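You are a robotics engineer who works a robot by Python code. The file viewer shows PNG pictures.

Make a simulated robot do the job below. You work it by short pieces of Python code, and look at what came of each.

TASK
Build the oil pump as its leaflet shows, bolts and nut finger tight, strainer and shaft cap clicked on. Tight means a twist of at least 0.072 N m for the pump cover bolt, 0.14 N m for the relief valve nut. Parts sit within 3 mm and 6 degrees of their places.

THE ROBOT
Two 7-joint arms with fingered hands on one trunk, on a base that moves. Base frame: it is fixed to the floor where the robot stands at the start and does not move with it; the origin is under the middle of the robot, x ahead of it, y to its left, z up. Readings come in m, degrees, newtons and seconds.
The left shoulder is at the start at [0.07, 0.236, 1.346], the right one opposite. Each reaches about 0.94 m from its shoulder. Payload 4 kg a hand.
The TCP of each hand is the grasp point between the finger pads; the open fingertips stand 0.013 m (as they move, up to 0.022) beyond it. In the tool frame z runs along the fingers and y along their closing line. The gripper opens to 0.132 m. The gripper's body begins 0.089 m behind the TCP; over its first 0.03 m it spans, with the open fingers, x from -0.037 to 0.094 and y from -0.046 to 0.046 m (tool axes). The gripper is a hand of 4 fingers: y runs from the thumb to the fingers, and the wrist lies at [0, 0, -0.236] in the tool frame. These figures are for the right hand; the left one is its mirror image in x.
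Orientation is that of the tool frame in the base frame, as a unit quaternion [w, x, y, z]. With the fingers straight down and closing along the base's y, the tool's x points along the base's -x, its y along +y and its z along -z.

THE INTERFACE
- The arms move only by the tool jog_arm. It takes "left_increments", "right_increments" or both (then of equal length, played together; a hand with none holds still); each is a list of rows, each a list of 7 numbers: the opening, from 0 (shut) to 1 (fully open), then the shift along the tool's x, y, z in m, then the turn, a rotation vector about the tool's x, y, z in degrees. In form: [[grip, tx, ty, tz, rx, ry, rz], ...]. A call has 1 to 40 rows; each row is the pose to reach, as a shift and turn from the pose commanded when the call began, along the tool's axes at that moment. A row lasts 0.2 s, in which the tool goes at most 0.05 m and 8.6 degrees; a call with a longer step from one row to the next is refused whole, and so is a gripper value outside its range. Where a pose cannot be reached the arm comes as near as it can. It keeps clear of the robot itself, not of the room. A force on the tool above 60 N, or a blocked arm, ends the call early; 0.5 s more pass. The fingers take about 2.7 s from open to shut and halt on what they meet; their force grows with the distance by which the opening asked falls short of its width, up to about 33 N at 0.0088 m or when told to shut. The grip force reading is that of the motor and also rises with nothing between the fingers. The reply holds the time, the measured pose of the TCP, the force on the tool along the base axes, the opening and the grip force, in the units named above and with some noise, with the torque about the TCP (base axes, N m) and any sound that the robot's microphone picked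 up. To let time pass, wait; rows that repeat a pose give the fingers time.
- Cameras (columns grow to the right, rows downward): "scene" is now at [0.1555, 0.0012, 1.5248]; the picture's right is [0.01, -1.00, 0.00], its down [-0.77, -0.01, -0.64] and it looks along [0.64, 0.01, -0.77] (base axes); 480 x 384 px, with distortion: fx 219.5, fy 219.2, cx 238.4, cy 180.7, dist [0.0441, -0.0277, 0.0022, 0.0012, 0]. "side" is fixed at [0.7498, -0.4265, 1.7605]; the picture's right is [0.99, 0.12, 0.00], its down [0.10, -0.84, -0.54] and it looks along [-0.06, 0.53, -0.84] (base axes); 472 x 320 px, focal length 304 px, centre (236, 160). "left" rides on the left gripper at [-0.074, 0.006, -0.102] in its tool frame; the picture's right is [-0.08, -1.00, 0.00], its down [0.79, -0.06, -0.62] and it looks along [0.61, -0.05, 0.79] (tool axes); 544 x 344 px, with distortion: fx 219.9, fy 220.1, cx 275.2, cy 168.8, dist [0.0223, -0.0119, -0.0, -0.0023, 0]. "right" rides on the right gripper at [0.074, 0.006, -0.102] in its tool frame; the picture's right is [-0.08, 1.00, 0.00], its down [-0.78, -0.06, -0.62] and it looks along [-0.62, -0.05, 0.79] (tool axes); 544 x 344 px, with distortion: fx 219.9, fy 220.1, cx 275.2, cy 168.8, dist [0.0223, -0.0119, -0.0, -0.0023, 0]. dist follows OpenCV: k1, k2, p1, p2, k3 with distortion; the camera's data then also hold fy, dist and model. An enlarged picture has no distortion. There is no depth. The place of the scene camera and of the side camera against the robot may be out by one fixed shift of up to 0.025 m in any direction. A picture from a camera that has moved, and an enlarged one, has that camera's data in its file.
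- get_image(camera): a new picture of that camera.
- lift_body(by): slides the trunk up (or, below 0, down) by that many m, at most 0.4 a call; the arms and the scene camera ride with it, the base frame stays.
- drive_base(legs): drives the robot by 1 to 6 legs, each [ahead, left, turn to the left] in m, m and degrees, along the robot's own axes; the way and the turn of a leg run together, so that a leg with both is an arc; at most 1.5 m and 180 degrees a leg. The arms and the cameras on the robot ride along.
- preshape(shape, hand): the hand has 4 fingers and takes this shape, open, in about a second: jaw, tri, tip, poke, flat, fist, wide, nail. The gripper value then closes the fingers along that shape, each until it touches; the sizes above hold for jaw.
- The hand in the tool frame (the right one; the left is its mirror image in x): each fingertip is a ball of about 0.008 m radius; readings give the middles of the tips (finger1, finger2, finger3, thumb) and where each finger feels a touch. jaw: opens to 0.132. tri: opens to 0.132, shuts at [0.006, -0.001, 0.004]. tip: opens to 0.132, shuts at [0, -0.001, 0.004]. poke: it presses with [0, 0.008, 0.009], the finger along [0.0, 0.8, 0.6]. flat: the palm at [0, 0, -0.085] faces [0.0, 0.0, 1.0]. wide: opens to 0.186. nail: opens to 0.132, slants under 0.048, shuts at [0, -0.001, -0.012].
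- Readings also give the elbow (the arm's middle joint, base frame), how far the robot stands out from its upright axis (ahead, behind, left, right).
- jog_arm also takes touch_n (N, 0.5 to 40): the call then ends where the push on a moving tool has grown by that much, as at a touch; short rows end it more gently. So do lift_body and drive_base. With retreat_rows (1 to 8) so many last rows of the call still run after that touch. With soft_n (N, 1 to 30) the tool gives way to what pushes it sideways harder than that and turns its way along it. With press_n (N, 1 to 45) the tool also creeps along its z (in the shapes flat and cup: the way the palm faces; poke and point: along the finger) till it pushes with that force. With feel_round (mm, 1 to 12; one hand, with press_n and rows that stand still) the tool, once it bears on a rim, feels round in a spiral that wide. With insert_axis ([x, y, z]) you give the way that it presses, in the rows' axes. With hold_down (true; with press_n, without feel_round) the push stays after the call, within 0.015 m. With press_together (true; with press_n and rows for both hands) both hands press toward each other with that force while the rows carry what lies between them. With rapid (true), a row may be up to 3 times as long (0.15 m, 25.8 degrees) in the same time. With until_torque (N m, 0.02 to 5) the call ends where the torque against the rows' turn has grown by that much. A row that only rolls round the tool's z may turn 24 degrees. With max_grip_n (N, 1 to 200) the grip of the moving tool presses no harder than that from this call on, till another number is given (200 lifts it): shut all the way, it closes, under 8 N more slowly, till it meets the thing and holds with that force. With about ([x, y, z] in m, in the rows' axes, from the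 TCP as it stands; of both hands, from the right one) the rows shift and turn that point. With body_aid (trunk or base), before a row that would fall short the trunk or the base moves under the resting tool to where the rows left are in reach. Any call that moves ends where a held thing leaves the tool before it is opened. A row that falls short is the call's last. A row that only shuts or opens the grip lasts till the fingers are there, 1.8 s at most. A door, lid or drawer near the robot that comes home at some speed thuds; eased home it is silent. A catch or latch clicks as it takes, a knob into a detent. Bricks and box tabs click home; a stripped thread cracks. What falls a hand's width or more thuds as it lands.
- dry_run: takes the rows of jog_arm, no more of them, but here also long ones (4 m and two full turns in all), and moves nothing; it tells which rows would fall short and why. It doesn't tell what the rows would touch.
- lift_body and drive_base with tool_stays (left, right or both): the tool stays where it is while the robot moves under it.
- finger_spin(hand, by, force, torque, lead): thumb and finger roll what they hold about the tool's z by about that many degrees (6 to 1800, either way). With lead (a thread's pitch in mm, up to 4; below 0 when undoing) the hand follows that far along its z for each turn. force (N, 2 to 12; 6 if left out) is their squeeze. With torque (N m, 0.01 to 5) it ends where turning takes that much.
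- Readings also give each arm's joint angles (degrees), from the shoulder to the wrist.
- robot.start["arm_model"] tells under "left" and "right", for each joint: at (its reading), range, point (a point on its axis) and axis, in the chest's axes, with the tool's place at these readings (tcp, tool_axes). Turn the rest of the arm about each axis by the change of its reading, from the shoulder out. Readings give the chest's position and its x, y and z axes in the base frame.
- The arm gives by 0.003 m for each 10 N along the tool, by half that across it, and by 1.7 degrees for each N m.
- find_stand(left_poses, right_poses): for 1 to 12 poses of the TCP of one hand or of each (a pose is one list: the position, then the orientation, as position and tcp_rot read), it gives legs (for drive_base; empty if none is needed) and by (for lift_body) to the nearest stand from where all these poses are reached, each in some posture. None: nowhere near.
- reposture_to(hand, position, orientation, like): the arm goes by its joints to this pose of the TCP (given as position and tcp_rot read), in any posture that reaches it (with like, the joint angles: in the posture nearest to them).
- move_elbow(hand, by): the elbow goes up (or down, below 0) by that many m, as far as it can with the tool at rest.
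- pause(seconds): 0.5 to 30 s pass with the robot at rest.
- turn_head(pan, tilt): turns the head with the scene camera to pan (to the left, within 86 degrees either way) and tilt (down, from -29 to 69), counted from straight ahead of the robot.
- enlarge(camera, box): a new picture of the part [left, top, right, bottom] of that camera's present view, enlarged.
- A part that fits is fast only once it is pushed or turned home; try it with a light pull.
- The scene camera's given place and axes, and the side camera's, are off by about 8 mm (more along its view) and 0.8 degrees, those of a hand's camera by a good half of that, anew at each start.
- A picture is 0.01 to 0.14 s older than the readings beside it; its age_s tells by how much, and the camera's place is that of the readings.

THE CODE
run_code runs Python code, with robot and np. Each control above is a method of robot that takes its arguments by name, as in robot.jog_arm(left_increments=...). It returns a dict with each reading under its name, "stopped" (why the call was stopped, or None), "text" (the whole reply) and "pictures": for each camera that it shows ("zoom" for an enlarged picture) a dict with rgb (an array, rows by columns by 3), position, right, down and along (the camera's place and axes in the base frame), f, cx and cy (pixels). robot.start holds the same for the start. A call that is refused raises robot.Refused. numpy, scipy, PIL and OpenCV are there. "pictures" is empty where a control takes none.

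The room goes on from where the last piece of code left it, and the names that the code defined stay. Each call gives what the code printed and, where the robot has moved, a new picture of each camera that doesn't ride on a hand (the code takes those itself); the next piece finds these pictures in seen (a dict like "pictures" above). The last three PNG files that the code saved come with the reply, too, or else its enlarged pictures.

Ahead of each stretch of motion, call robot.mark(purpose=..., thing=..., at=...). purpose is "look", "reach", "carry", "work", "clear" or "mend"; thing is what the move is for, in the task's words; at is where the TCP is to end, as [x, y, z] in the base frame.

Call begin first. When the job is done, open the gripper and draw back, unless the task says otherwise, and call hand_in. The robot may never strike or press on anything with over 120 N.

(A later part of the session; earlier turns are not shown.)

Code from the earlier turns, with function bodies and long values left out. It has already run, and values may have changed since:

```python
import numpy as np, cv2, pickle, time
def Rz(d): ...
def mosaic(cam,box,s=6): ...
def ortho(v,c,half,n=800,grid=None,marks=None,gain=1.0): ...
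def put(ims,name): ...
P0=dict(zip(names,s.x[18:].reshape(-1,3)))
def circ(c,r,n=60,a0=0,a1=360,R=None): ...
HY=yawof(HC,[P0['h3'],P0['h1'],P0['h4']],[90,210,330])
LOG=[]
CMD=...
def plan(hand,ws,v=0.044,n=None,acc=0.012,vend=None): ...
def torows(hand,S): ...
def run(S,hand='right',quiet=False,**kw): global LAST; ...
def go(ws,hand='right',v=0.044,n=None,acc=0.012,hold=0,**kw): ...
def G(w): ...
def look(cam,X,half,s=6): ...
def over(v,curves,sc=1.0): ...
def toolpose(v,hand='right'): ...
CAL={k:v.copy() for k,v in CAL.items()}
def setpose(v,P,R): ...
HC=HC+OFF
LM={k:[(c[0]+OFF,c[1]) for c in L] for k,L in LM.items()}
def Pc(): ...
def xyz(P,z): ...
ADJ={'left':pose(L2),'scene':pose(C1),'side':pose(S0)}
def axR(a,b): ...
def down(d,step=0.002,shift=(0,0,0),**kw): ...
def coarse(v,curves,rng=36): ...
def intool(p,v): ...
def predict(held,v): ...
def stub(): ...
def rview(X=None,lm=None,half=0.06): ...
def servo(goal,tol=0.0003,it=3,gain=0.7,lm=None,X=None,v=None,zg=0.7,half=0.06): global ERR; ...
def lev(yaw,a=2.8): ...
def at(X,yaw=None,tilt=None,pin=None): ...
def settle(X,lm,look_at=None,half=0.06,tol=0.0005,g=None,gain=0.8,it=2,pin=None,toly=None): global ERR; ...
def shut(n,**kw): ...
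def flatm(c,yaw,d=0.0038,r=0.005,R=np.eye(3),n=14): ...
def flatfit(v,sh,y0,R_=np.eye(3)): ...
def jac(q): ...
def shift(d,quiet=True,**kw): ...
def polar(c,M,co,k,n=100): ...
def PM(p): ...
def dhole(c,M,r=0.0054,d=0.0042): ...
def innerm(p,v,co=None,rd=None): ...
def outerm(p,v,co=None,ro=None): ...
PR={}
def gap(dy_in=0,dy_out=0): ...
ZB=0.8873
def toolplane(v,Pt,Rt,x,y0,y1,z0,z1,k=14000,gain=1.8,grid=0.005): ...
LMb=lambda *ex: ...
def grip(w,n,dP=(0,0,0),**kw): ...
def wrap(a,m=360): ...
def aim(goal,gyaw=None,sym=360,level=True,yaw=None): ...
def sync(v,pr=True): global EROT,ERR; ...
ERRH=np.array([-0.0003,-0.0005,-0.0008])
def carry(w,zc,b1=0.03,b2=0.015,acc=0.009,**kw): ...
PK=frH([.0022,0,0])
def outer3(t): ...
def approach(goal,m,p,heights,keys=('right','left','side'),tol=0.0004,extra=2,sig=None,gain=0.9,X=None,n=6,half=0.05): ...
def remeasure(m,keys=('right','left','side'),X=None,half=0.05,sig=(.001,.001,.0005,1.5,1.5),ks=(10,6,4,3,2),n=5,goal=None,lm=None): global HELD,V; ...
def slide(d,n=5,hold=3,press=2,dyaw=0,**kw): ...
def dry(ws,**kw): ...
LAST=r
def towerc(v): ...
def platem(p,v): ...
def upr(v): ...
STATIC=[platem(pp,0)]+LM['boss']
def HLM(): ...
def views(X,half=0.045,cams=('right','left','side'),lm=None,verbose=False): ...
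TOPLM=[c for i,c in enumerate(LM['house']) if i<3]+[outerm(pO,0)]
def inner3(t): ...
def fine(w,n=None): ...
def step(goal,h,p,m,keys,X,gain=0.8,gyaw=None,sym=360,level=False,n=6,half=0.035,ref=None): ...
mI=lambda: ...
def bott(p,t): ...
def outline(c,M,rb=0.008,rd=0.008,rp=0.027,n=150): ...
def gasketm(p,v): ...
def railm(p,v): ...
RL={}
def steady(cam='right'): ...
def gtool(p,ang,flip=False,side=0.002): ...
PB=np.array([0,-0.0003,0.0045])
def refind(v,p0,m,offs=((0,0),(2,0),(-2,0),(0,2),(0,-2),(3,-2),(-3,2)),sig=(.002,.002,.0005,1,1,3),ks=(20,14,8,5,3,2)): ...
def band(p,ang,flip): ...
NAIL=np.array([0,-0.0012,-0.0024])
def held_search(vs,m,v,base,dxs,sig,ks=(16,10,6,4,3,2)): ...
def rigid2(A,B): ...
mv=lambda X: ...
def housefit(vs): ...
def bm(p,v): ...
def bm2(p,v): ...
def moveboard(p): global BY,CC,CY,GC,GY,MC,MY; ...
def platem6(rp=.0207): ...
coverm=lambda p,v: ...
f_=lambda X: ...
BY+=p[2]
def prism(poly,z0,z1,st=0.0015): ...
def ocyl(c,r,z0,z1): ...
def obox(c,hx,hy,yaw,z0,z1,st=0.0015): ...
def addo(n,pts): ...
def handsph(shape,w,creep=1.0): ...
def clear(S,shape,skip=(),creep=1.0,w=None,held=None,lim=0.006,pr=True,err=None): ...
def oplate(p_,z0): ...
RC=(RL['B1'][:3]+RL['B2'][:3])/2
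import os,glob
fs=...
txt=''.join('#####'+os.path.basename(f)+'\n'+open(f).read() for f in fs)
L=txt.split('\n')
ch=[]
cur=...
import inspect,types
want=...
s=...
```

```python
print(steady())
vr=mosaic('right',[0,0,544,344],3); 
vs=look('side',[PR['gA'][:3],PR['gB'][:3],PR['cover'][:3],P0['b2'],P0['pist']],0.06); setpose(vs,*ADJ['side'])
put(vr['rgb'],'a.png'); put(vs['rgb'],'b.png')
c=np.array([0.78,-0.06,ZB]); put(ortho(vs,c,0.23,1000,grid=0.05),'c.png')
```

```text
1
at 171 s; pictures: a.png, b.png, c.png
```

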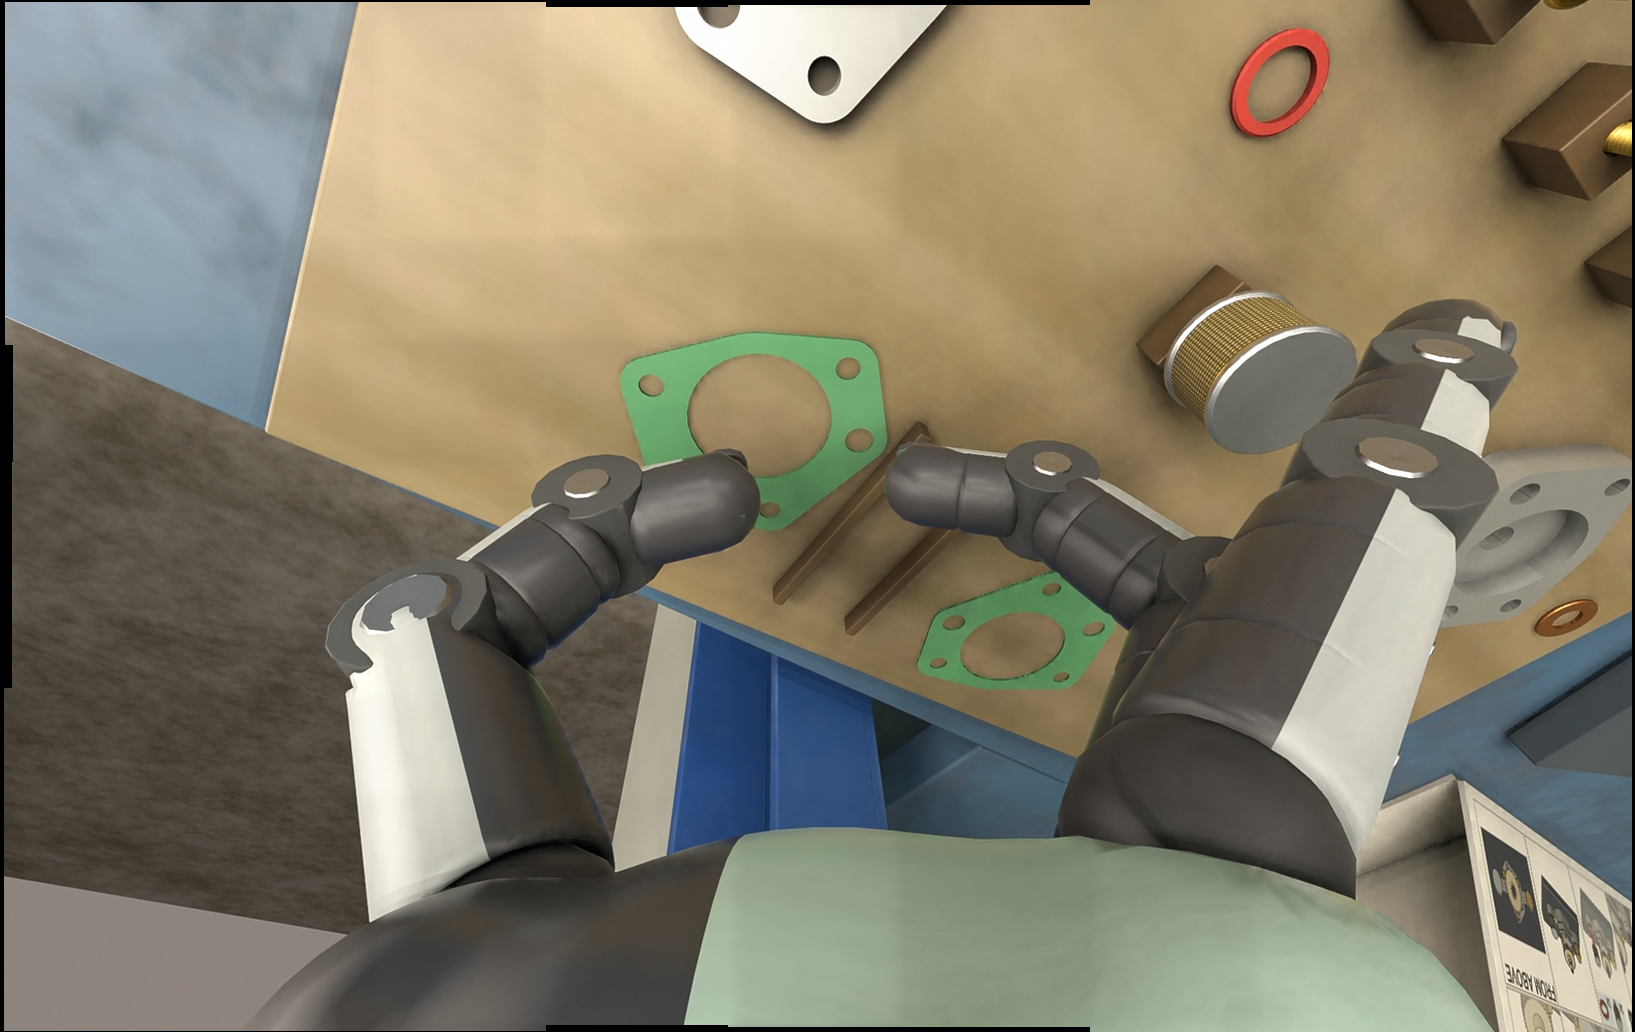

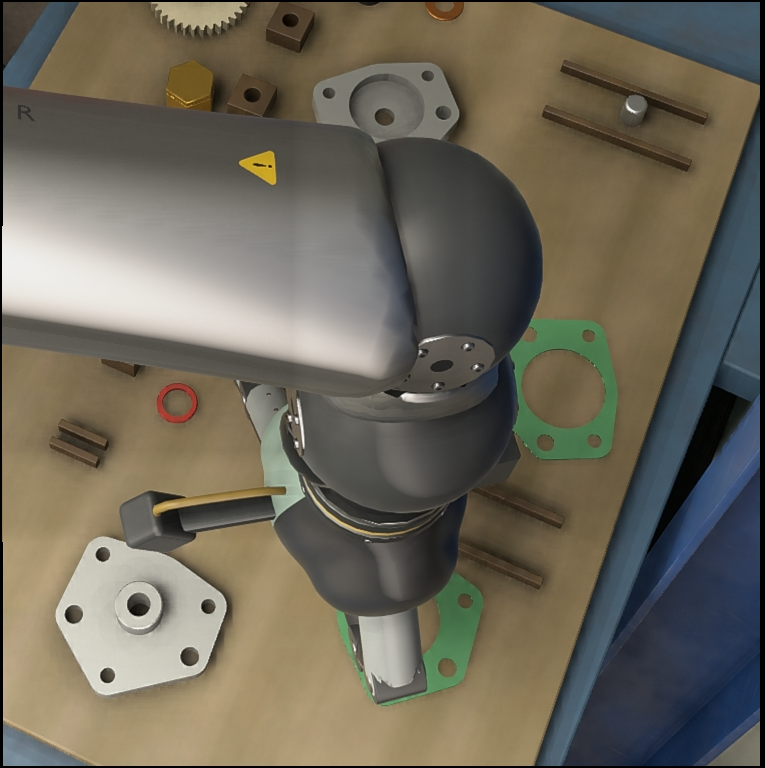

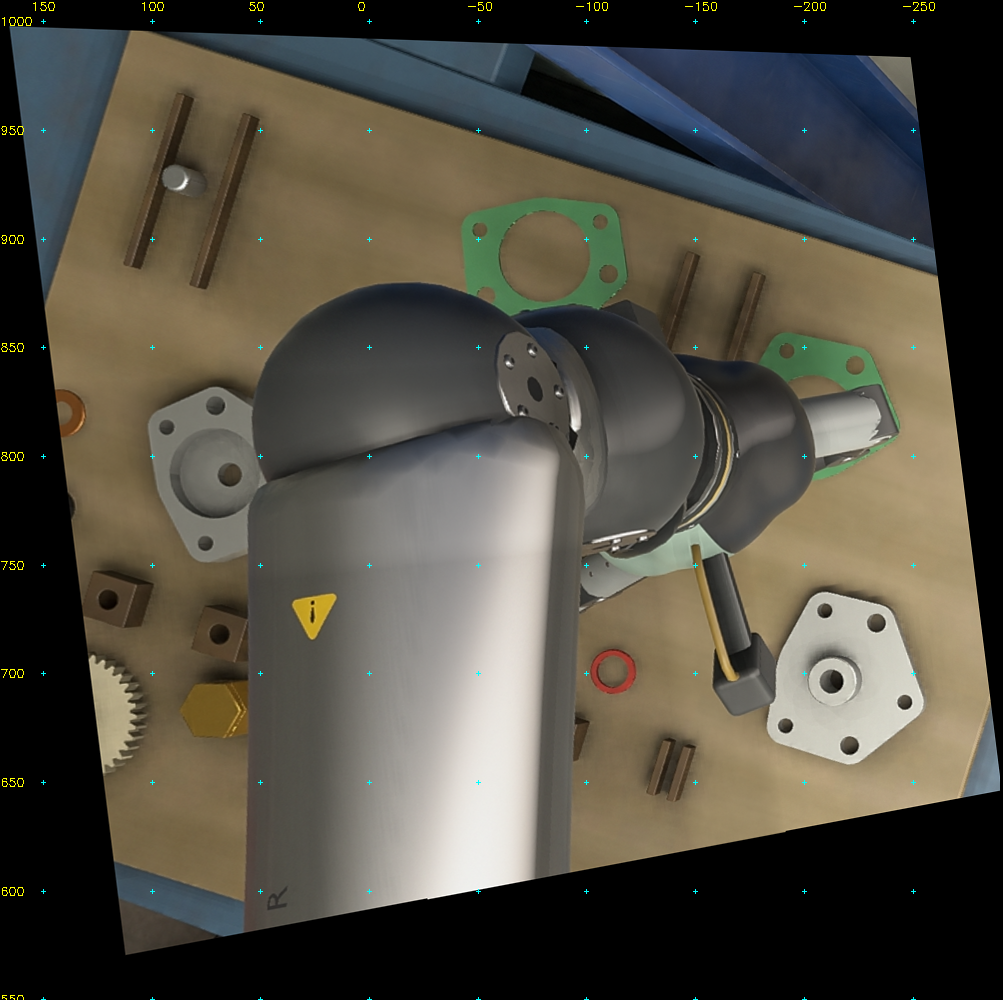

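```python
for h,s,r in LOG[-34:]:
    if h!='right': continue
    ft=np.round(np.array(r['right_fingertips'])*1000,1)
    print('%.1f'%r['time_s'],'g%.1f'%(s['g']*132),'w%.1f'%(r['right_grip_width']*1000),'gf',r['right_grip_force'],'z%.4f'%r['right_position'][2],ft[0][1:],ft[1][1:],ft[2][1:],ft[3][1:],np.round(s['tilt'][:2],1),r['right_ft_force'])
print(LAST['text'])
```

```text
104.2 g28.0 w27.3 gf 0.0 z0.9023 [98.2 -8.5] [21.6  5.6] [101.5 -11.7] [-23.6   4.1] [0. 0.] [-0.4, 0.4, 0.5]
105.9 g12.0 w17.7 gf 9.5 z0.9040 [89.4 -2.6] [14.9  3.8] [92.2 -4.9] [-17.3   2.8] [0. 0.] [-0.1, 0.0, 0.6]
111.5 g12.0 w16.8 gf 10.1 z1.0093 [77.8  3.9] [14.2  4.9] [78.4  4.3] [-17.3   2.8] [0. 0.] [0.8, -0.1, 0.3]
113.3 g12.0 w16.8 gf 9.8 z1.0084 [77.8  3.9] [14.2  4.9] [78.4  4.3] [-17.3   2.8] [-1.6 -1.3] [0.1, 0.8, -0.6]
114.4 g12.0 w16.8 gf 9.7 z1.0055 [77.8  3.9] [14.2  4.9] [78.4  4.3] [-17.3   2.8] [-1.6 -1.3] [0.1, -0.5, -0.5]
115.7 g12.0 w14.8 gf 9.8 z1.0050 [77.8  3.9] [16.1  5.4] [78.4  4.3] [-16.2   3.5] [-1.6 -1.3] [-0.1, -0.3, -0.6]
116.4 g12.0 w14.9 gf 10.0 z1.0051 [77.8  3.9] [16.1  5.4] [78.4  4.3] [-16.2   3.5] [-1.6 -1.3] [0.8, -0.1, -1.1]
117.1 g12.0 w14.9 gf 10.1 z1.0040 [77.8  3.9] [16.1  5.4] [78.4  4.3] [-16.2   3.5] [-1.6 -1.3] [0.5, -0.3, 0.9]
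118.6 g12.0 w15.0 gf 9.7 z0.9990 [77.8  3.9] [16.1  5.4] [78.4  4.3] [-16.2   3.5] [-1.6 -1.3] [0.6, -0.2, -0.5]
121.9 g12.0 w14.1 gf 10.2 z0.9451 [77.8  3.9] [10.8  3.6] [78.4  4.3] [-14.3   2.1] [0.3 0.8] [-0.7, 2.4, 0.4]
123.2 g30.0 w31.0 gf 0.0 z0.9456 [100.4  -9.5] [22.8  4.6] [103.4 -13. ] [-24.7   4.2] [0.3 0.8] [0.1, -0.9, -0.3]
124.7 g30.0 w31.0 gf 0.1 z1.0142 [101.7  -9. ] [22.8  4.6] [103.4 -13. ] [-24.7   4.2] [0. 0.] [-0.4, 0.3, -0.1]
130.5 g76.0 w76.6 gf 0.0 z0.9115 [102.4 -13.1] [46.1  4.9] [102.4 -11.9] [-47.8   4. ] [ 6.7 -3.5] [0.7, 0.0, 0.3]
131.6 g79.0 w77.6 gf 0.1 z0.9048 [102.4 -13.1] [46.8  5.4] [102.4 -11.9] [-47.8   4. ] [ 6.7 -3.5] [0.4, -1.0, 0.4]
132.8 g79.0 w78.1 gf 0.1 z0.9018 [102.4 -13.1] [46.8  5.4] [102.4 -11.9] [-47.8   4. ] [ 6.7 -3.5] [-1.1, -0.2, 3.2]
133.5 g66.0 w68.2 gf 4.8 z0.9016 [102.4 -13.1] [40.9  2. ] [102.4 -11.9] [-43.5   1. ] [ 6.7 -3.5] [0.5, 0.2, 0.4]
134.7 g66.0 w65.3 gf 0.0 z0.9056 [101.2 -11.3] [41.5  1.5] [102.4 -11.9] [-41.6   0.6] [ 6.7 -3.5] [0.0, 1.2, 0.5]
138.2 g80.0 w81.1 gf 0.1 z0.9046 [100.3 -10.2] [47.5  5.4] [100.6 -11.1] [-50.    4.4] [ 6.6 -3.4] [0.3, 0.0, -0.4]
139.2 g80.0 w80.9 gf 0.0 z0.9029 [100.5 -10. ] [47.5  5.4] [100.6 -11.1] [-50.    4.4] [ 6.6 -3.4] [-0.6, -0.5, 3.0]
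139.9 g67.0 w73.8 gf 0.1 z0.9019 [100.   -9.9] [43.1  4.8] [101.  -10.7] [-48.    3.7] [ 6.6 -3.4] [0.8, -1.6, 2.5]
141.4 g67.0 w66.4 gf 0.1 z0.9099 [101.5 -12.5] [41.6  5. ] [98.7 -9.1] [-42.9   3.4] [ 6.6 -3.4] [0.1, -0.4, 0.1]
143.4 g80.0 w78.8 gf 0.0 z0.9024 [101.5 -12.5] [47.5  5.5] [102.7 -12.9] [-49.7   4.8] [ 6.5 -3.5] [-0.8, 0.1, 2.0]
145.3 g62.0 w61.2 gf 1.6 z0.9043 [92.7 -3.7] [36.6  4.5] [93.4 -4.2] [-43.4   4. ] [ 6.5 -3.5] [-0.2, -1.6, 4.9]
146.4 g56.0 w57.8 gf 4.9 z0.9033 [83.3  1.1] [35.   5.6] [85.9 -0.4] [-40.    3.5] [ 6.5 -3.5] [-0.6, 0.0, 5.7]
148.5 g78.0 w79.6 gf 0.1 z0.9053 [101.7 -11.8] [48.2  5.5] [103.2 -12.4] [-49.    4.5] [ 6.5 -3.5] [-0.2, -0.9, 0.4]
150.1 g78.0 w79.6 gf 0.0 z0.9127 [101.7 -11.8] [48.2  5.5] [103.2 -12.4] [-49.    4.5] [ 6.4 -4.1] [0.2, 0.1, -0.1]
154.2 g24.0 w24.4 gf 0.0 z0.9127 [99.1 -8.3] [ 18.6 -11. ] [101.9 -12.4] [-22.6 -12.8] [ 6.4 -4.1] [0.0, -0.3, 0.1]
156.1 g24.0 w24.0 gf 0.1 z0.8940 [98.  -9.6] [ 19.9 -11.3] [102.1 -12.7] [-22.6 -12.8] [ 1.9 -1. ] [-0.4, -0.2, -0.3]
157.6 g24.0 w24.0 gf 0.1 z0.8870 [101.2 -10.7] [ 19.9 -11.3] [102.1 -12.7] [-22.6 -12.8] [ 1.9 -1. ] [-0.2, 0.1, -0.2]
159.4 g0.0 w7.9 gf 4.7 z0.8887 [95.9 -5.8] [ 10.6 -11.2] [93.5 -4.4] [-15.6 -13.1] [ 1.9 -1. ] [-1.1, 0.0, 4.3]
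160.7 g0.0 w5.5 gf 4.9 z0.9042 [92.2 -3.1] [  9.1 -11.5] [83.2  2.7] [-14.  -11.4] [ 1.9 -1. ] [-0.3, 0.1, 0.0]
163.3 g0.0 w0.0 gf 5.6 z0.9065 [90.  -3.2] [  2.3 -12. ] [81.6  2. ] [ -8.7 -13.1] [3.  0.5] [0.3, -1.0, 0.3]
166.9 g0.0 w0.0 gf 4.7 z0.9083 [90.  -3.2] [  2.3 -12. ] [86.4 -1. ] [ -8.  -12.7] [3.1 0.8] [4.4, 2.6, 0.4]
171.0 g24.0 w23.0 gf 0.0 z0.9459 [102.  -12.1] [ 20.5 -11.1] [103.1 -12.4] [-21.8 -13.2] [3.1 0.8] [0.6, 0.1, 0.1]
time_s: 171.0
left_position: [0.7294, 0.5247, 0.9755]
left_tcp_rot: [0.158, 0.812, -0.5, 0.254]
left_ft_force: [-0.1, 0.7, 0.2]
left_ft_torque: [0.02, 0.01, -0.01]
left_grip_width: 0.1317
left_grip_force: 0.2
left_shape: jaw
left_fingertips: [[-0.0229, 0.0741, 0.0054], [0.0, 0.0736, 0.005], [0.0226, 0.0739, 0.0047], [-0.0007, -0.076, 0.0046]]
left_joint angles: [96.0, 74.8, -114.9, 120.3, -39.7, 4.2, -20.7]
left_elbow: [0.4315, 0.8513, 1.3254]
right_position: [0.7897, -0.1954, 0.9459]
right_tcp_rot: [-0.003, -0.185, 0.982, 0.027]
right_ft_force: [0.6, 0.1, 0.1]
right_ft_torque: [0.0, 0.02, 0.0]
right_grip_width: 0.023
right_grip_force: 0.0
right_shape: nail
right_fingertips: [[0.0234, 0.102, -0.0121], [0.0004, 0.0205, -0.0111], [-0.0232, 0.1031, -0.0124], [0.0004, -0.0218, -0.0132]]
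right_joint angles: [96.5, 59.5, -113.4, 74.7, -73.5, 11.0, -5.6]
right_elbow: [0.5176, -0.2282, 1.3353]
right joints allow a turn about the tool's z of: [180.0, -170.0]
trunk travel left (down, up): [-0.804, 0.136]
robot x, y, heading: [0.2479, 0.288, 0.0]
stands out: [0.597, 0.288, 0.639, 0.594]
chest position: [0.2484, 0.2898, 1.3248]
chest axes: [[1.0, 0.0011, -0.0032], [-0.0011, 1.0, 0.0002], [0.0032, -0.0002, 1.0]]
head pan, tilt: [0.6, 50.0]
at 171 s; pictures: none, as the robot has not moved
```

```python
ERR=np.array([-0.001,-0.0007,-0.0008]); EROT=np.eye(3)
for ang in range(150,215,4):
    yaw,tilt,X,wd=band(PR['gA'],ang,False)
    s=dict(P=at(xyz(X,ZB),yaw,[0,0,0],NAIL),yaw=yaw,tilt=np.zeros(3),g=G(wd+0.006))
    o=clear([s],'nail',pr=False,lim=0.02)
    print(ang,'yaw %.0f'%yaw,'band %.1f'%(wd*1000),[(k,round(d*1000,1)) for k,(d,i) in sorted(o.items(),key=lambda x:x[1][0])[:2]])
# drawing of the outline
im=np.full((700,700,3),255,np.uint8); f=lambda q:(int(350+q[0]*7000),int(350-q[1]*7000))
for q in gasketm(np.zeros(6),None)[0]: cv2.circle(im,f(q),2,(0,0,0),-1)
for a in (123.5,177): cv2.line(im,f(Rz(a)@[.045,0,0]),f(Rz(a)@[-.045,0,0]),(255,0,0),1)
put(im,'a.png')
```

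```text
150 yaw 34 band 19.6 [(('mid', 'idle'), np.float64(-4.1))]
154 yaw 38 band 19.4 [(('mid', 'idle'), np.float64(0.2))]
158 yaw 42 band 18.4 [(('mid', 'idle'), np.float64(-3.7))]
162 yaw 46 band 17.5 [(('mid', 'idle'), np.float64(-6.9))]
166 yaw 50 band 16.9 [(('mid', 'idle'), np.float64(-7.9))]
170 yaw 54 band 16.5 [(('mid', 'idle'), np.float64(-2.3))]
174 yaw 58 band 16.3 [(('mid', 'idle'), np.float64(5.7))]
178 yaw 62 band 16.2 [(('mid', 'idle'), np.float64(14.2))]
182 yaw 66 band 16.4 [(('str', 'idle'), np.float64(13.7))]
186 yaw 70 band 16.7 [(('str', 'idle'), np.float64(5.5))]
190 yaw 74 band 17.3 [(('str', 'idle'), np.float64(-2.6))]
194 yaw 78 band 18.0 [(('str', 'idle'), np.float64(-9.9))]
198 yaw 82 band 19.0 [(('str', 'idle'), np.float64(-9.7))]
202 yaw 86 band 20.2 [(('str', 'idle'), np.float64(-9.6)), (('str', 'finger'), np.float64(19.7))]
206 yaw 90 band 21.0 [(('str', 'idle'), np.float64(-10.6)), (('str', 'finger'), np.float64(16.7))]
210 yaw 94 band 21.1 [(('str', 'idle'), np.float64(-4.4)), (('str', 'finger'), np.float64(16.0))]
214 yaw 98 band 20.3 [(('str', 'idle'), np.float64(-9.8)), (('railB1', 'idle'), np.float64(14.5))]
at 171 s; pictures: a.png
```

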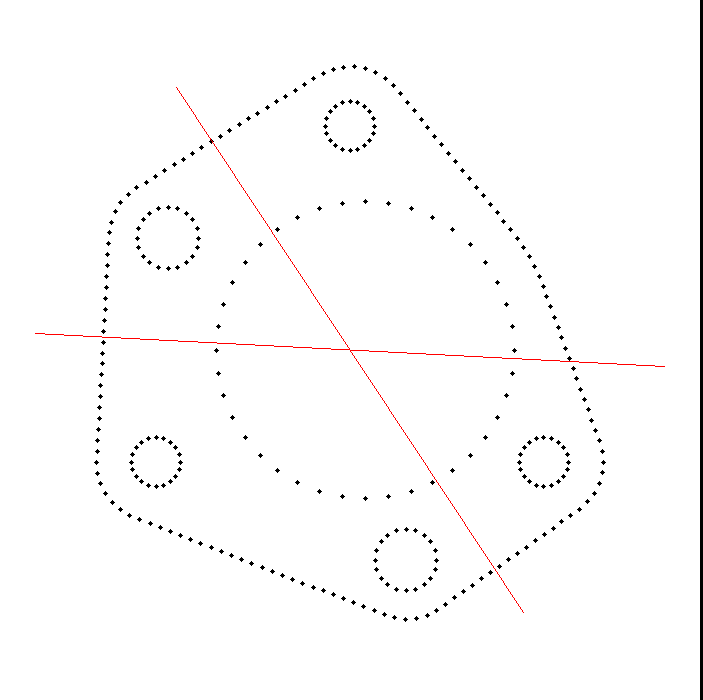

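```python
yaw,tilt,X,wd=band(PR['gA'],177.5,False); print(yaw,X,wd)
Pg=at(xyz(X,ZB+0.012),yaw,[0,0,0],NAIL)
ws=[dict(P=xyz(Pg,0.945),yaw=yaw,tilt=[0,0,0],g=G(0.026),b=0.025),dict(P=Pg)]
S=plan('right',ws,acc=0.008); clear(S,'nail',creep=0,lim=0.012)
print(robot.dry_run(right_increments=torows('right',S))['text'].split('\n')[0])
robot.mark(purpose='reach',thing='gasket',at=[float(x) for x in at(xyz(X,ZB),yaw,[0,0,0],NAIL)])
r=run(S)
steady()
v=rview([PR['gA'][:3],RC,PR['mid'][:3]],LMb('gA','gB'),0.05); sync(v); print(v['q'])
vs=look('side',[PR['gA'][:3],RC],0.06); setpose(vs,*ADJ['side'])
p=refind(v,PR['gA'],gasketm,sig=(.002,.002,0,0,0,3))
put(over(v,[gasketm(p,v)]+LMb('gA','gB'),0.5),'a.png')
```

```text
61.21476876493742 [ 0.8662 -0.0667  0.8884] 0.01621654305597538
clearance: all over 12 mm | rows 12
every row is in reach
t173.7 right pos [ 0.8627 -0.0685  0.8966] d [-3.5 -3.1 -1.1] yaw 61.2 tilt [-0.2  0.1] F [0.1, 0.3, -1.0] T [0.03, -0.02, 0.0] w 0.0255 gf 0.0 q [  93   38 -120   67  -65   12  -30]  
   | right joints allow a turn about the tool's z of: [210.0, -150.0]
tool [ 0.8627 -0.0695  0.8959] ERR [-3.44 -4.14 -1.77] [-0.1   0.25  0.18]
[(0.22, 0.27)]
found [  0.8901  -0.0799   0.8884   0.       0.     -26.2565] [(0.69, 0.19)]
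at 174 s; pictures: scene, side, a.png
```

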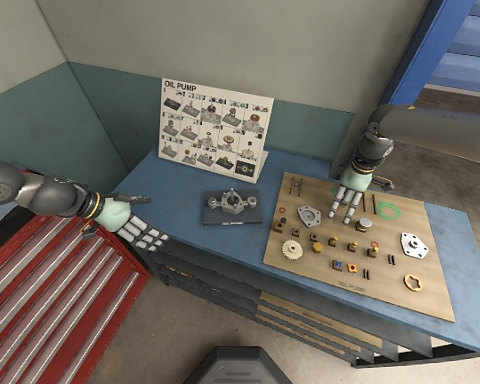

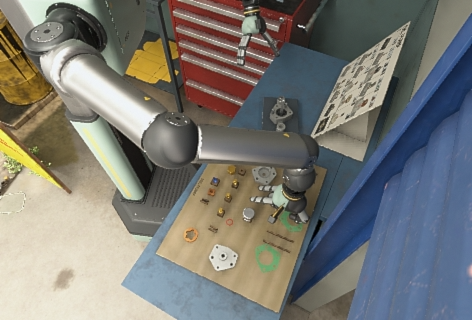

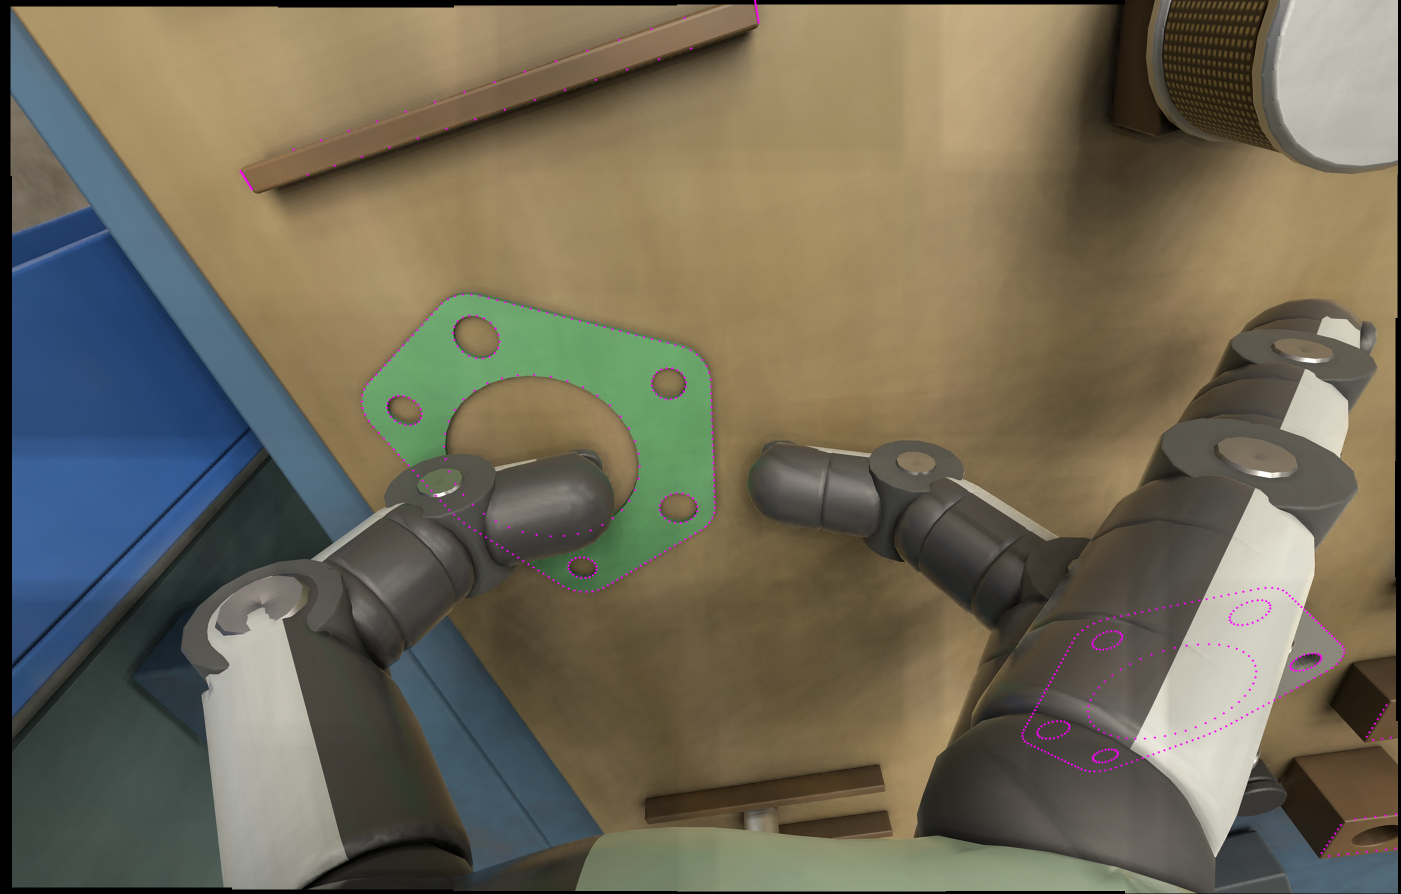

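```python
PR['gA']=p
# fold the standing offset into my book-keeping
CMD['right']['P']=CMD['right']['P']+ERR-ERRH; ERR=ERRH.copy()
yaw,tilt,X,wd=band(PR['gA'],177.5,False)
Pg=at(xyz(X,ZB+0.002),CMD['right']['yaw'],[0,0,0],NAIL); print((Pg-Pc())*1000)
go(dict(P=Pg),acc=0.003,quiet=True)
r=down(0.004,step=0.001,touch_n=2)
steady()
v=rview([PR['gA'][:3]],LM['rails']+[gasketm(PR['gA'],None)],0.06); sync(v); print(v['q'])
Pt,Rt=toolpose(v); print('nail mid in map',Pt+Rt@NAIL,'band',X,'tool',(X-Pt-Rt@NAIL)@Rt*1000)
put(toolplane(v,Pt,Rt,0,-0.04,0.04,-0.03,0.012),'a.png')
```

```text
[ 2.539   3.3671 -9.0337]
t175.9 right pos [ 0.8658 -0.0631  0.8857] d [0.2 2.6 2. ] yaw 61.2 tilt [-0.1  0.2] F [-0.8, -0.9, 0.4] T [-0.01, 0.04, 0.02] w 0.0254 gf 0.0 q [  91   37 -120   66  -64   12  -30]  
   | right_touch: [-, [-0.0033, 0.0164, -0.003], -, -]
   | right joints allow a turn about the tool's z of: [210.0, -150.0]
tool [ 0.8653 -0.0643  0.884 ] ERR [-0.32  1.38  0.28] [-0.1   0.15  0.18]
[(0.71, 0.16)]
nail mid in map [ 0.8663 -0.0649  0.8864] band [ 0.8663 -0.0667  0.8884] tool [ 1.6544 -0.9113 -1.9798]
at 176 s; pictures: scene, side, a.png
```

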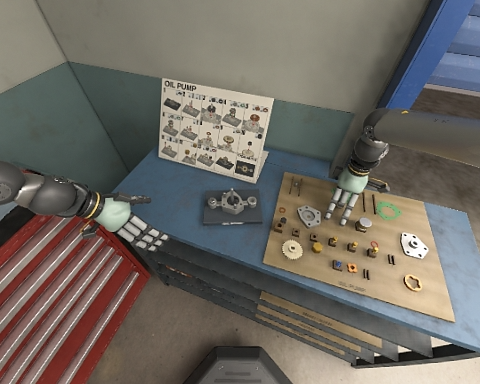

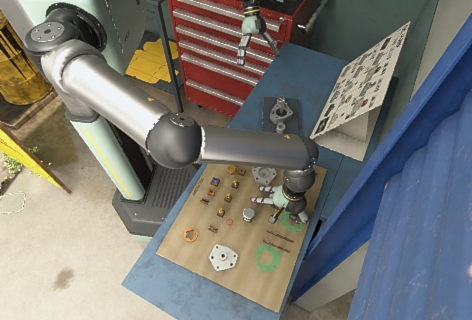

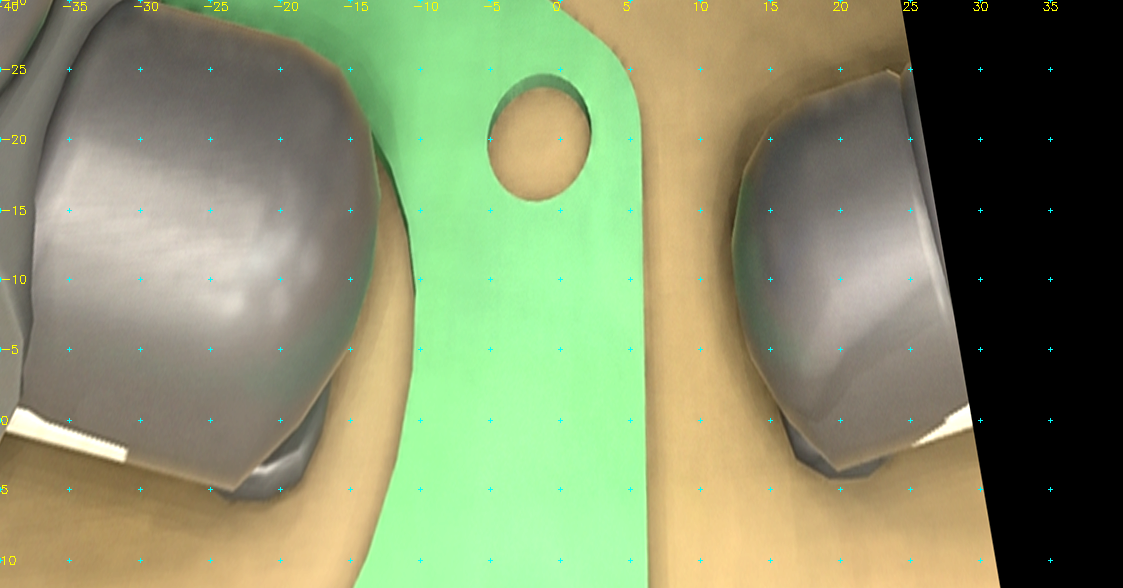

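```python
s=dict(CMD['right'],g=0.)
r=run([s],max_grip_n=5,press_n=3)
print(np.round(np.array(r['right_fingertips'])*1000,1))
steady()
v=rview([PR['gA'][:3]],LM['rails'],0.08); sync(v); print(v['q'])
Pt,Rt=toolpose(v)
p=refind(v,PR['gA'],gasketm,sig=(.002,.002,.001,2,2,3))
put([toolplane(v,Pt,Rt,0,-0.03,0.03,-0.03,0.012),over(v,[gasketm(p,v)],0.4)],'a.png')
```

```text
t177.4 right pos [ 0.8648 -0.0632  0.8857] d [-0.8  2.5  2. ] yaw 61.3 tilt [0.1 0.6] F [-1.6, 1.5, 4.4] T [0.23, 0.35, 0.0] w 0.0118 gf 5.0 q [  91   37 -120   66  -64   13  -30]  
   | right_touch: [[0.0232, 0.0998, -0.0027], [-0.0055, 0.007, -0.0036], [-0.0233, 0.0981, -0.0021], [-0.0037, -0.0099, -0.0039]]
   | right joints allow a turn about the tool's z of: [210.0, -150.0]
[[ 22.6  98.9  -8.7]
 [ -0.6  12.  -11. ]
 [-23.4  98.2  -7.8]
 [  0.1 -16.9 -13.3]]
tool [ 0.8626 -0.0635  0.8864] ERR [-2.93  2.18  2.67] [0.08 0.58 0.05]
[(0.69, 0.18)]
found [  0.8881  -0.0774   0.891    0.0764   0.8593 -22.9811] [(0.68, 0.16)]
at 177 s; pictures: scene, side, a.png
```

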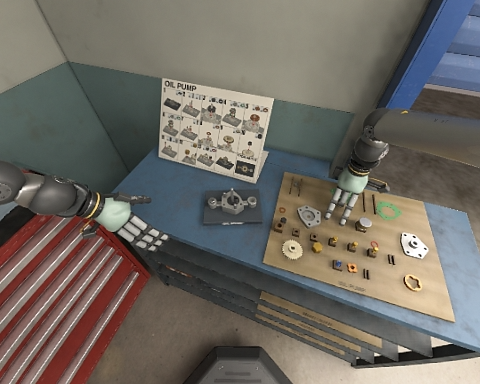

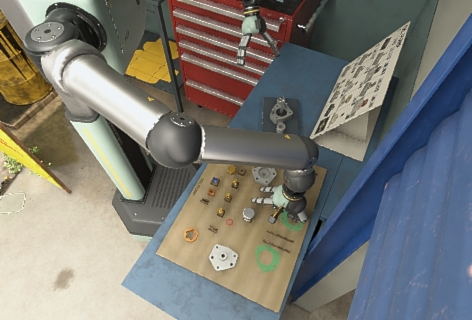

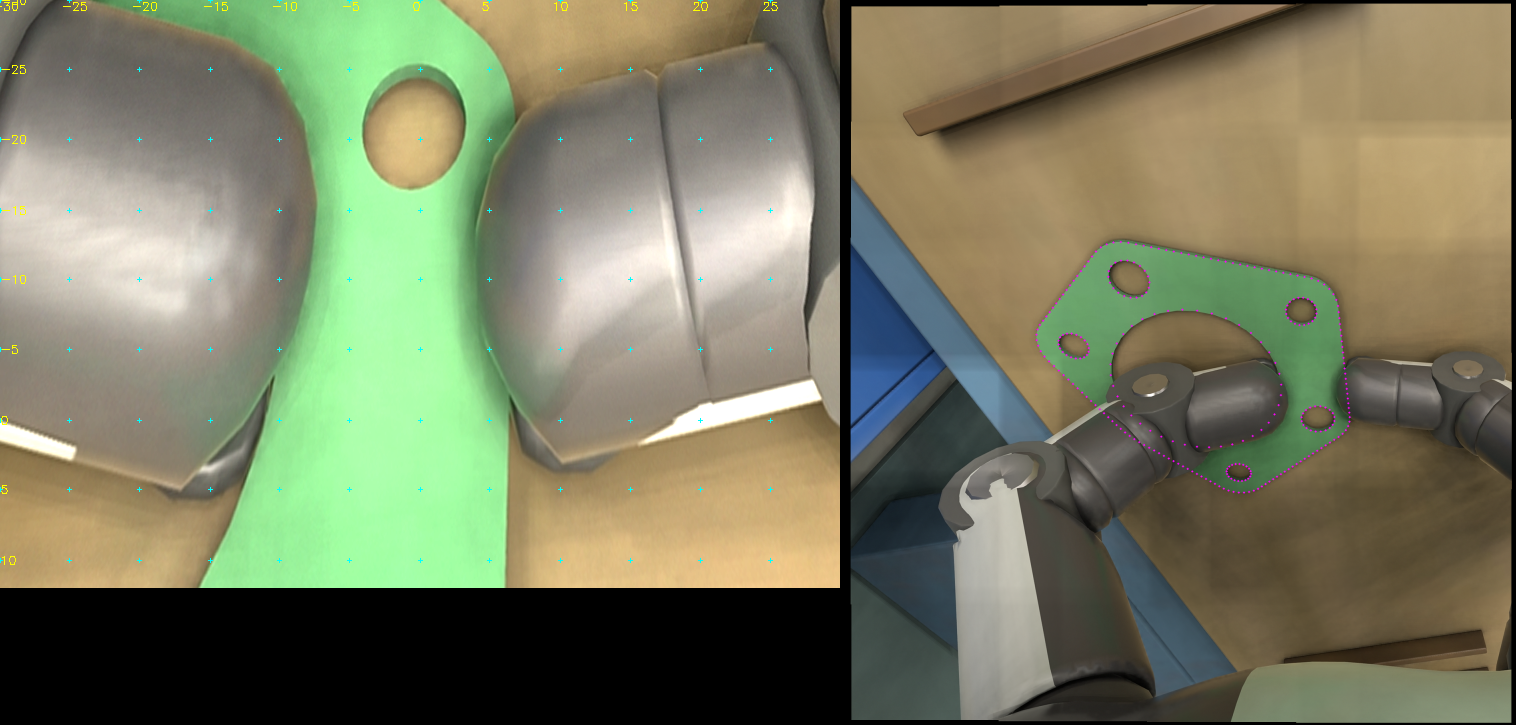

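```python
robot.mark(purpose='carry',thing='gasket',at=[0.842,-0.124,0.895])
s=CMD['right']; S=[dict(s,P=s['P']+[0,0,z]) for z in (0.003,0.008,0.016,0.024,0.032,0.040,0.047,0.052,0.054)]
r=run(S)
print(np.round(np.array(r['right_fingertips'])*1000,1))
H0=intool(p,v)
steady()
v=rview([PR['gA'][:3]+[0,0,0.05],RC,P0['str'],PR['gB'][:3]],LMb('gA'),0.06); sync(v); print(v['q'])
Pt,Rt=toolpose(v)
p=held_search([v],gasketm,v,H0,[(0,0,0),(0,0,-1.5),(0,0,0,5,0,0),(0,0,0,-5,0,0)],(.002,.002,.002,5,5,4)); HELD=intool(p,v); print(HELD[0]*1000)
put([toolplane(v,Pt,Rt,0,-0.03,0.03,-0.03,0.012),over(v,[gasketm(p,v)]+LMb('gA'),0.35)],'a.png')
```

```text
t179.5 right pos [ 0.8648 -0.0634  0.9383] d [-0.8  2.3  0.6] yaw 61.3 tilt [-0.2  0.1] F [-0.8, -0.3, -0.1] T [0.0, -0.02, 0.03] w 0.0105 gf 5.4 q [  97   39 -118   70  -69   13  -29]  
   | right_touch: [-, [-0.0048, 0.0075, -0.0041], -, [-0.0042, -0.0113, -0.0039]]
   | right joints allow a turn about the tool's z of: [210.0, -150.0]
[[ 23.2  86.9  -0.2]
 [ -0.6  12.  -11. ]
 [-23.8  91.3  -2.8]
 [  0.1 -16.9 -13.3]]
tool [ 0.8649 -0.064   0.9369] ERR [-0.67  1.69 -0.8 ] [-0.18  0.1   0.08]
[(0.18, 0.4)]
found [  0.8903  -0.0778   0.9409   0.1242  -0.6702 -22.9112] [(0.41, 0.28)]
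[ -0.0497 -28.9164  -4.0085]
at 179 s; pictures: scene, side, a.png
```

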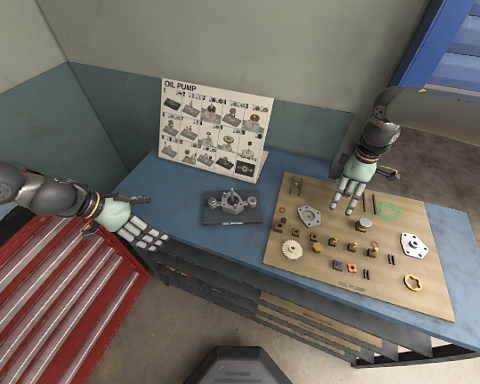

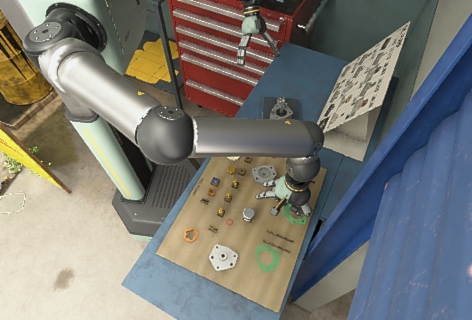

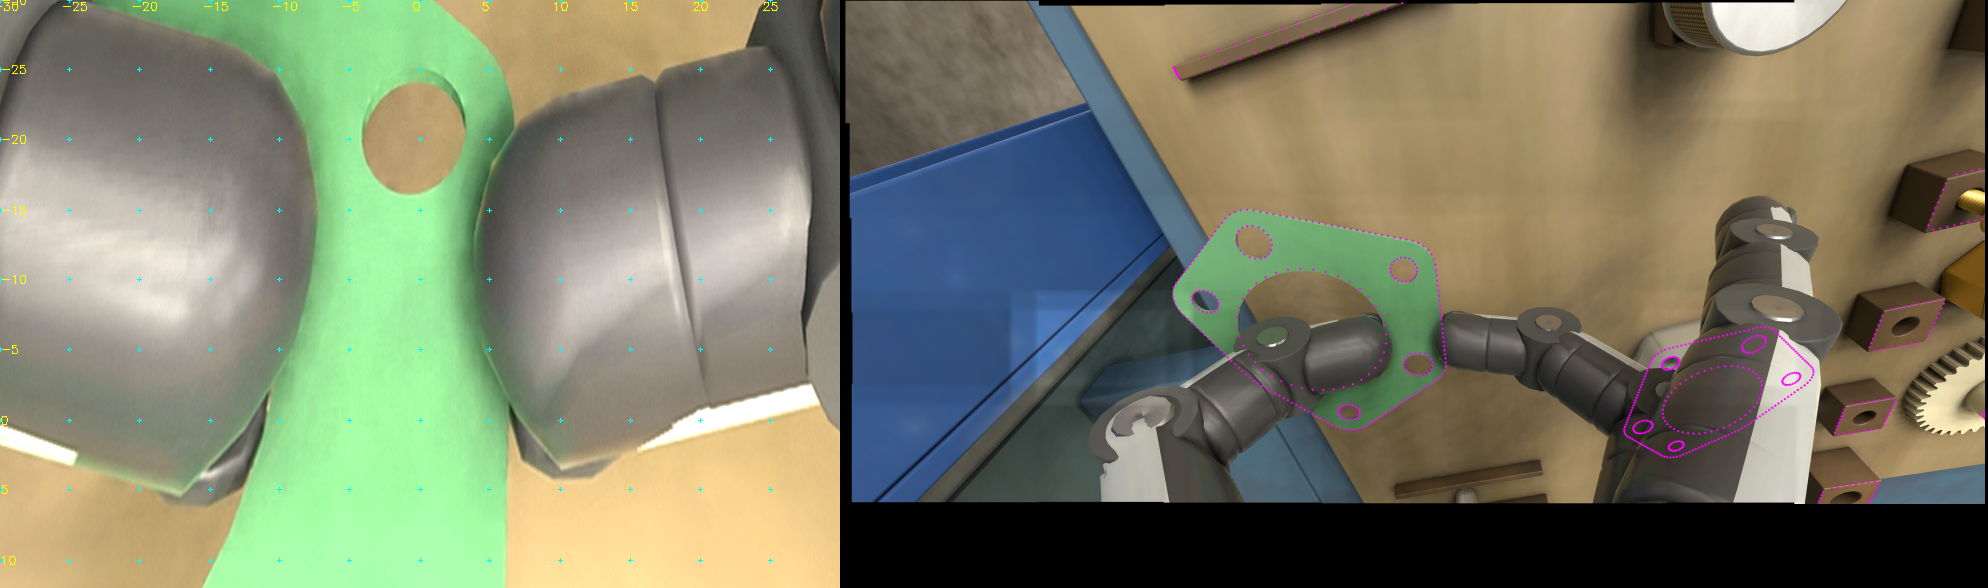

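```python
LM.pop('gA',None)
addo('gB',oplate(PR['gB'],ZB))
RCz=0.8953
for gy in (-55,-60,-65,-70,-75,-80,-85):
    w=aim(np.r_[RC[:2],RCz+0.0011],gy); w['tilt']=w['tilt']+lev(w['yaw'],4.0); w['P']=w['P']+[0,0,0.003]; w['g']=G(0.011)
    o=clear([w],'nail',skip=('railB1','railB2'),pr=False,lim=0.02); o1=clear([dict(w,g=G(0.024))],'nail',skip=('railB1','railB2'),pr=False,lim=0.02)
    pg=np.r_[RC[:2],RCz+0.0011,0,0,gy]; yw,tl,X,wd=gtool(pg,123.5)
    s=dict(P=at(X,yw,[0,0,0],PB),yaw=yw,tilt=np.zeros(3),g=G(0.08)); o2=clear([s],'tip',pr=False,lim=0.02)
    f=lambda o:[(k,round(float(d)*1000,1)) for k,(d,i) in sorted(o.items(),key=lambda x:x[1][0])[:3]]
    print(gy,'nail yaw %.0f'%w['yaw'],f(o1),'| tip yaw %.0f'%yw,f(o2))
```

```text
-55 nail yaw 29 [(('str', 'idle'), -0.5), (('gB', 'thumb'), 17.7)] | tip yaw -22 [(('gB', 'thumb'), -1.6)]
-60 nail yaw 24 [(('str', 'idle'), 8.2), (('gB', 'thumb'), 17.0)] | tip yaw -26 [(('gB', 'thumb'), -1.6)]
-65 nail yaw 19 [(('gB', 'thumb'), 16.3), (('str', 'idle'), 16.7)] | tip yaw -32 [(('gB', 'thumb'), -1.6), (('railB1', 'finger'), 19.0)]
-70 nail yaw 14 [(('gB', 'thumb'), 15.8)] | tip yaw -36 [(('gB', 'thumb'), -1.6), (('railB1', 'finger'), 17.7), (('railB2', 'thumb'), 20.0)]
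-75 nail yaw 9 [(('gB', 'thumb'), 15.4)] | tip yaw -42 [(('gB', 'thumb'), -1.6), (('railB1', 'finger'), 16.0), (('railB2', 'thumb'), 18.5)]
-80 nail yaw 4 [(('gB', 'thumb'), 15.0)] | tip yaw -46 [(('gB', 'thumb'), -1.6), (('railB1', 'finger'), 14.0), (('railB2', 'thumb'), 16.7)]
-85 nail yaw -1 [(('gB', 'thumb'), 14.7)] | tip yaw -52 [(('gB', 'thumb'), -1.6), (('railB1', 'finger'), 11.6), (('railB2', 'thumb'), 14.6)]
at 179 s; pictures: none, as the robot has not moved
```

```python
pts=oplate(PR['gB'],ZB); cB=PR['gB'][:3]+PM(PR['gB'])@[.0022,0,0]
pts=np.vstack([pts[np.linalg.norm(pts[:,:2]-cB[:2],axis=1)>0.0213],circ(xyz(cB,0.8884),0.02125,100)[0]]); addo('gB',pts)
print(RC,(RL['B1'][:3]+RL['B2'][:3])/2,BY)
RC=np.r_[((RL['B1'][:3]+RL['B2'][:3])/2)[:2],0.8953]
f=lambda o:[(k,round(float(d)*1000,1)) for k,(d,i) in sorted(o.items(),key=lambda x:x[1][0])[:2]]
for gy in (-62,-70,-78):
  for al,ac in ((0,0),(-0.005,0),(0,-0.004),(-0.005,-0.004),(0.005,-0.004),(-0.01,-0.004)):
    C=RC+Rz(BY)@[al,ac,0]
    w=aim(C+[0,0,0.0011],gy); w['tilt']=w['tilt']+lev(w['yaw'],4.0); w['P']=w['P']+[0,0,0.003]
    o1=clear([dict(w,g=G(0.024))],'nail',skip=('railB1','railB2'),pr=False,lim=0.02)
    pg=np.r_[C+[0,0,0.0011],0,0,gy]; yw,tl,X,wd=gtool(pg,123.5)
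    out=[]
    for ww in (0.08,0.071):
        s=dict(P=at(xyz(X,0.902),yw,[0,0,0],np.array([0,-0.0003,0])),yaw=yw,tilt=np.zeros(3),g=G(ww)); out.append(f(clear([s],'tip',pr=False,lim=0.02))[:1])
    print(gy,al,ac,'nail %.0f'%w['yaw'],f(o1)[:1],'| tip %.0f'%yw,out)
```

```text
[ 0.8489 -0.1533  0.8953] [ 0.8489 -0.1533  0.8949] -17.26348977877482
-62 0 0 nail 22 [(('str', 'idle'), 11.7)] | tip -28 [[(('gB', 'thumb'), 3.3)], [(('gB', 'thumb'), 0.9)]]
-62 -0.005 0 nail 22 [(('str', 'idle'), 8.2)] | tip -28 [[(('gB', 'thumb'), 5.4)], [(('gB', 'thumb'), 2.3)]]
-62 0 -0.004 nail 22 [(('str', 'idle'), 8.9)] | tip -28 [[(('gB', 'thumb'), 4.9)], [(('gB', 'thumb'), 2.6)]]
-62 -0.005 -0.004 nail 22 [(('str', 'idle'), 5.5)] | tip -28 [[(('gB', 'thumb'), 8.2)], [(('gB', 'thumb'), 4.9)]]
-62 0.005 -0.004 nail 22 [(('str', 'idle'), 12.8)] | tip -28 [[(('gB', 'thumb'), 1.7)], [(('gB', 'thumb'), 0.4)]]
-62 -0.01 -0.004 nail 22 [(('str', 'idle'), 2.1)] | tip -28 [[(('gB', 'thumb'), 9.1)], [(('gB', 'thumb'), 5.7)]]
-70 0 0 nail 14 [(('gB', 'thumb'), 15.8)] | tip -36 [[(('gB', 'thumb'), 4.7)], [(('gB', 'thumb'), 1.7)]]
-70 -0.005 0 nail 14 [(('gB', 'thumb'), 15.3)] | tip -36 [[(('gB', 'thumb'), 4.4)], [(('gB', 'thumb'), 1.8)]]
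-70 0 -0.004 nail 14 [(('gB', 'thumb'), 14.3)] | tip -36 [[(('gB', 'thumb'), 7.8)], [(('gB', 'thumb'), 4.2)]]
-70 -0.005 -0.004 nail 14 [(('gB', 'thumb'), 14.0)] | tip -36 [[(('gB', 'thumb'), 7.2)], [(('gB', 'thumb'), 4.5)]]
-70 0.005 -0.004 nail 14 [(('gB', 'thumb'), 14.8)] | tip -36 [[(('gB', 'thumb'), 5.5)], [(('gB', 'thumb'), 2.5)]]
-70 -0.01 -0.004 nail 14 [(('gB', 'thumb'), 13.7)] | tip -36 [[(('gB', 'thumb'), 4.4)], [(('gB', 'thumb'), 3.0)]]
-78 0 0 nail 6 [(('gB', 'thumb'), 15.1)] | tip -44 [[(('gB', 'thumb'), 2.4)], [(('gB', 'thumb'), 0.5)]]
-78 -0.005 0 nail 6 [(('gB', 'thumb'), 14.7)] | tip -44 [[(('gB', 'thumb'), 0.9)], [(('gB', 'thumb'), -0.0)]]
-78 0 -0.004 nail 6 [(('gB', 'thumb'), 13.8)] | tip -44 [[(('gB', 'thumb'), 4.9)], [(('gB', 'thumb'), 2.8)]]
-78 -0.005 -0.004 nail 6 [(('gB', 'thumb'), 13.5)] | tip -44 [[(('gB', 'thumb'), 2.5)], [(('gB', 'thumb'), 1.5)]]
-78 0.005 -0.004 nail 6 [(('gB', 'thumb'), 14.1)] | tip -44 [[(('gB', 'thumb'), 5.9)], [(('gB', 'thumb'), 2.8)]]
-78 -0.01 -0.004 nail 6 [(('gB', 'thumb'), 13.3)] | tip -44 [[(('gB', 'thumb'), 0.3)], [(('gB', 'thumb'), 0.0)]]
at 179 s; pictures: none, as the robot has not moved
```

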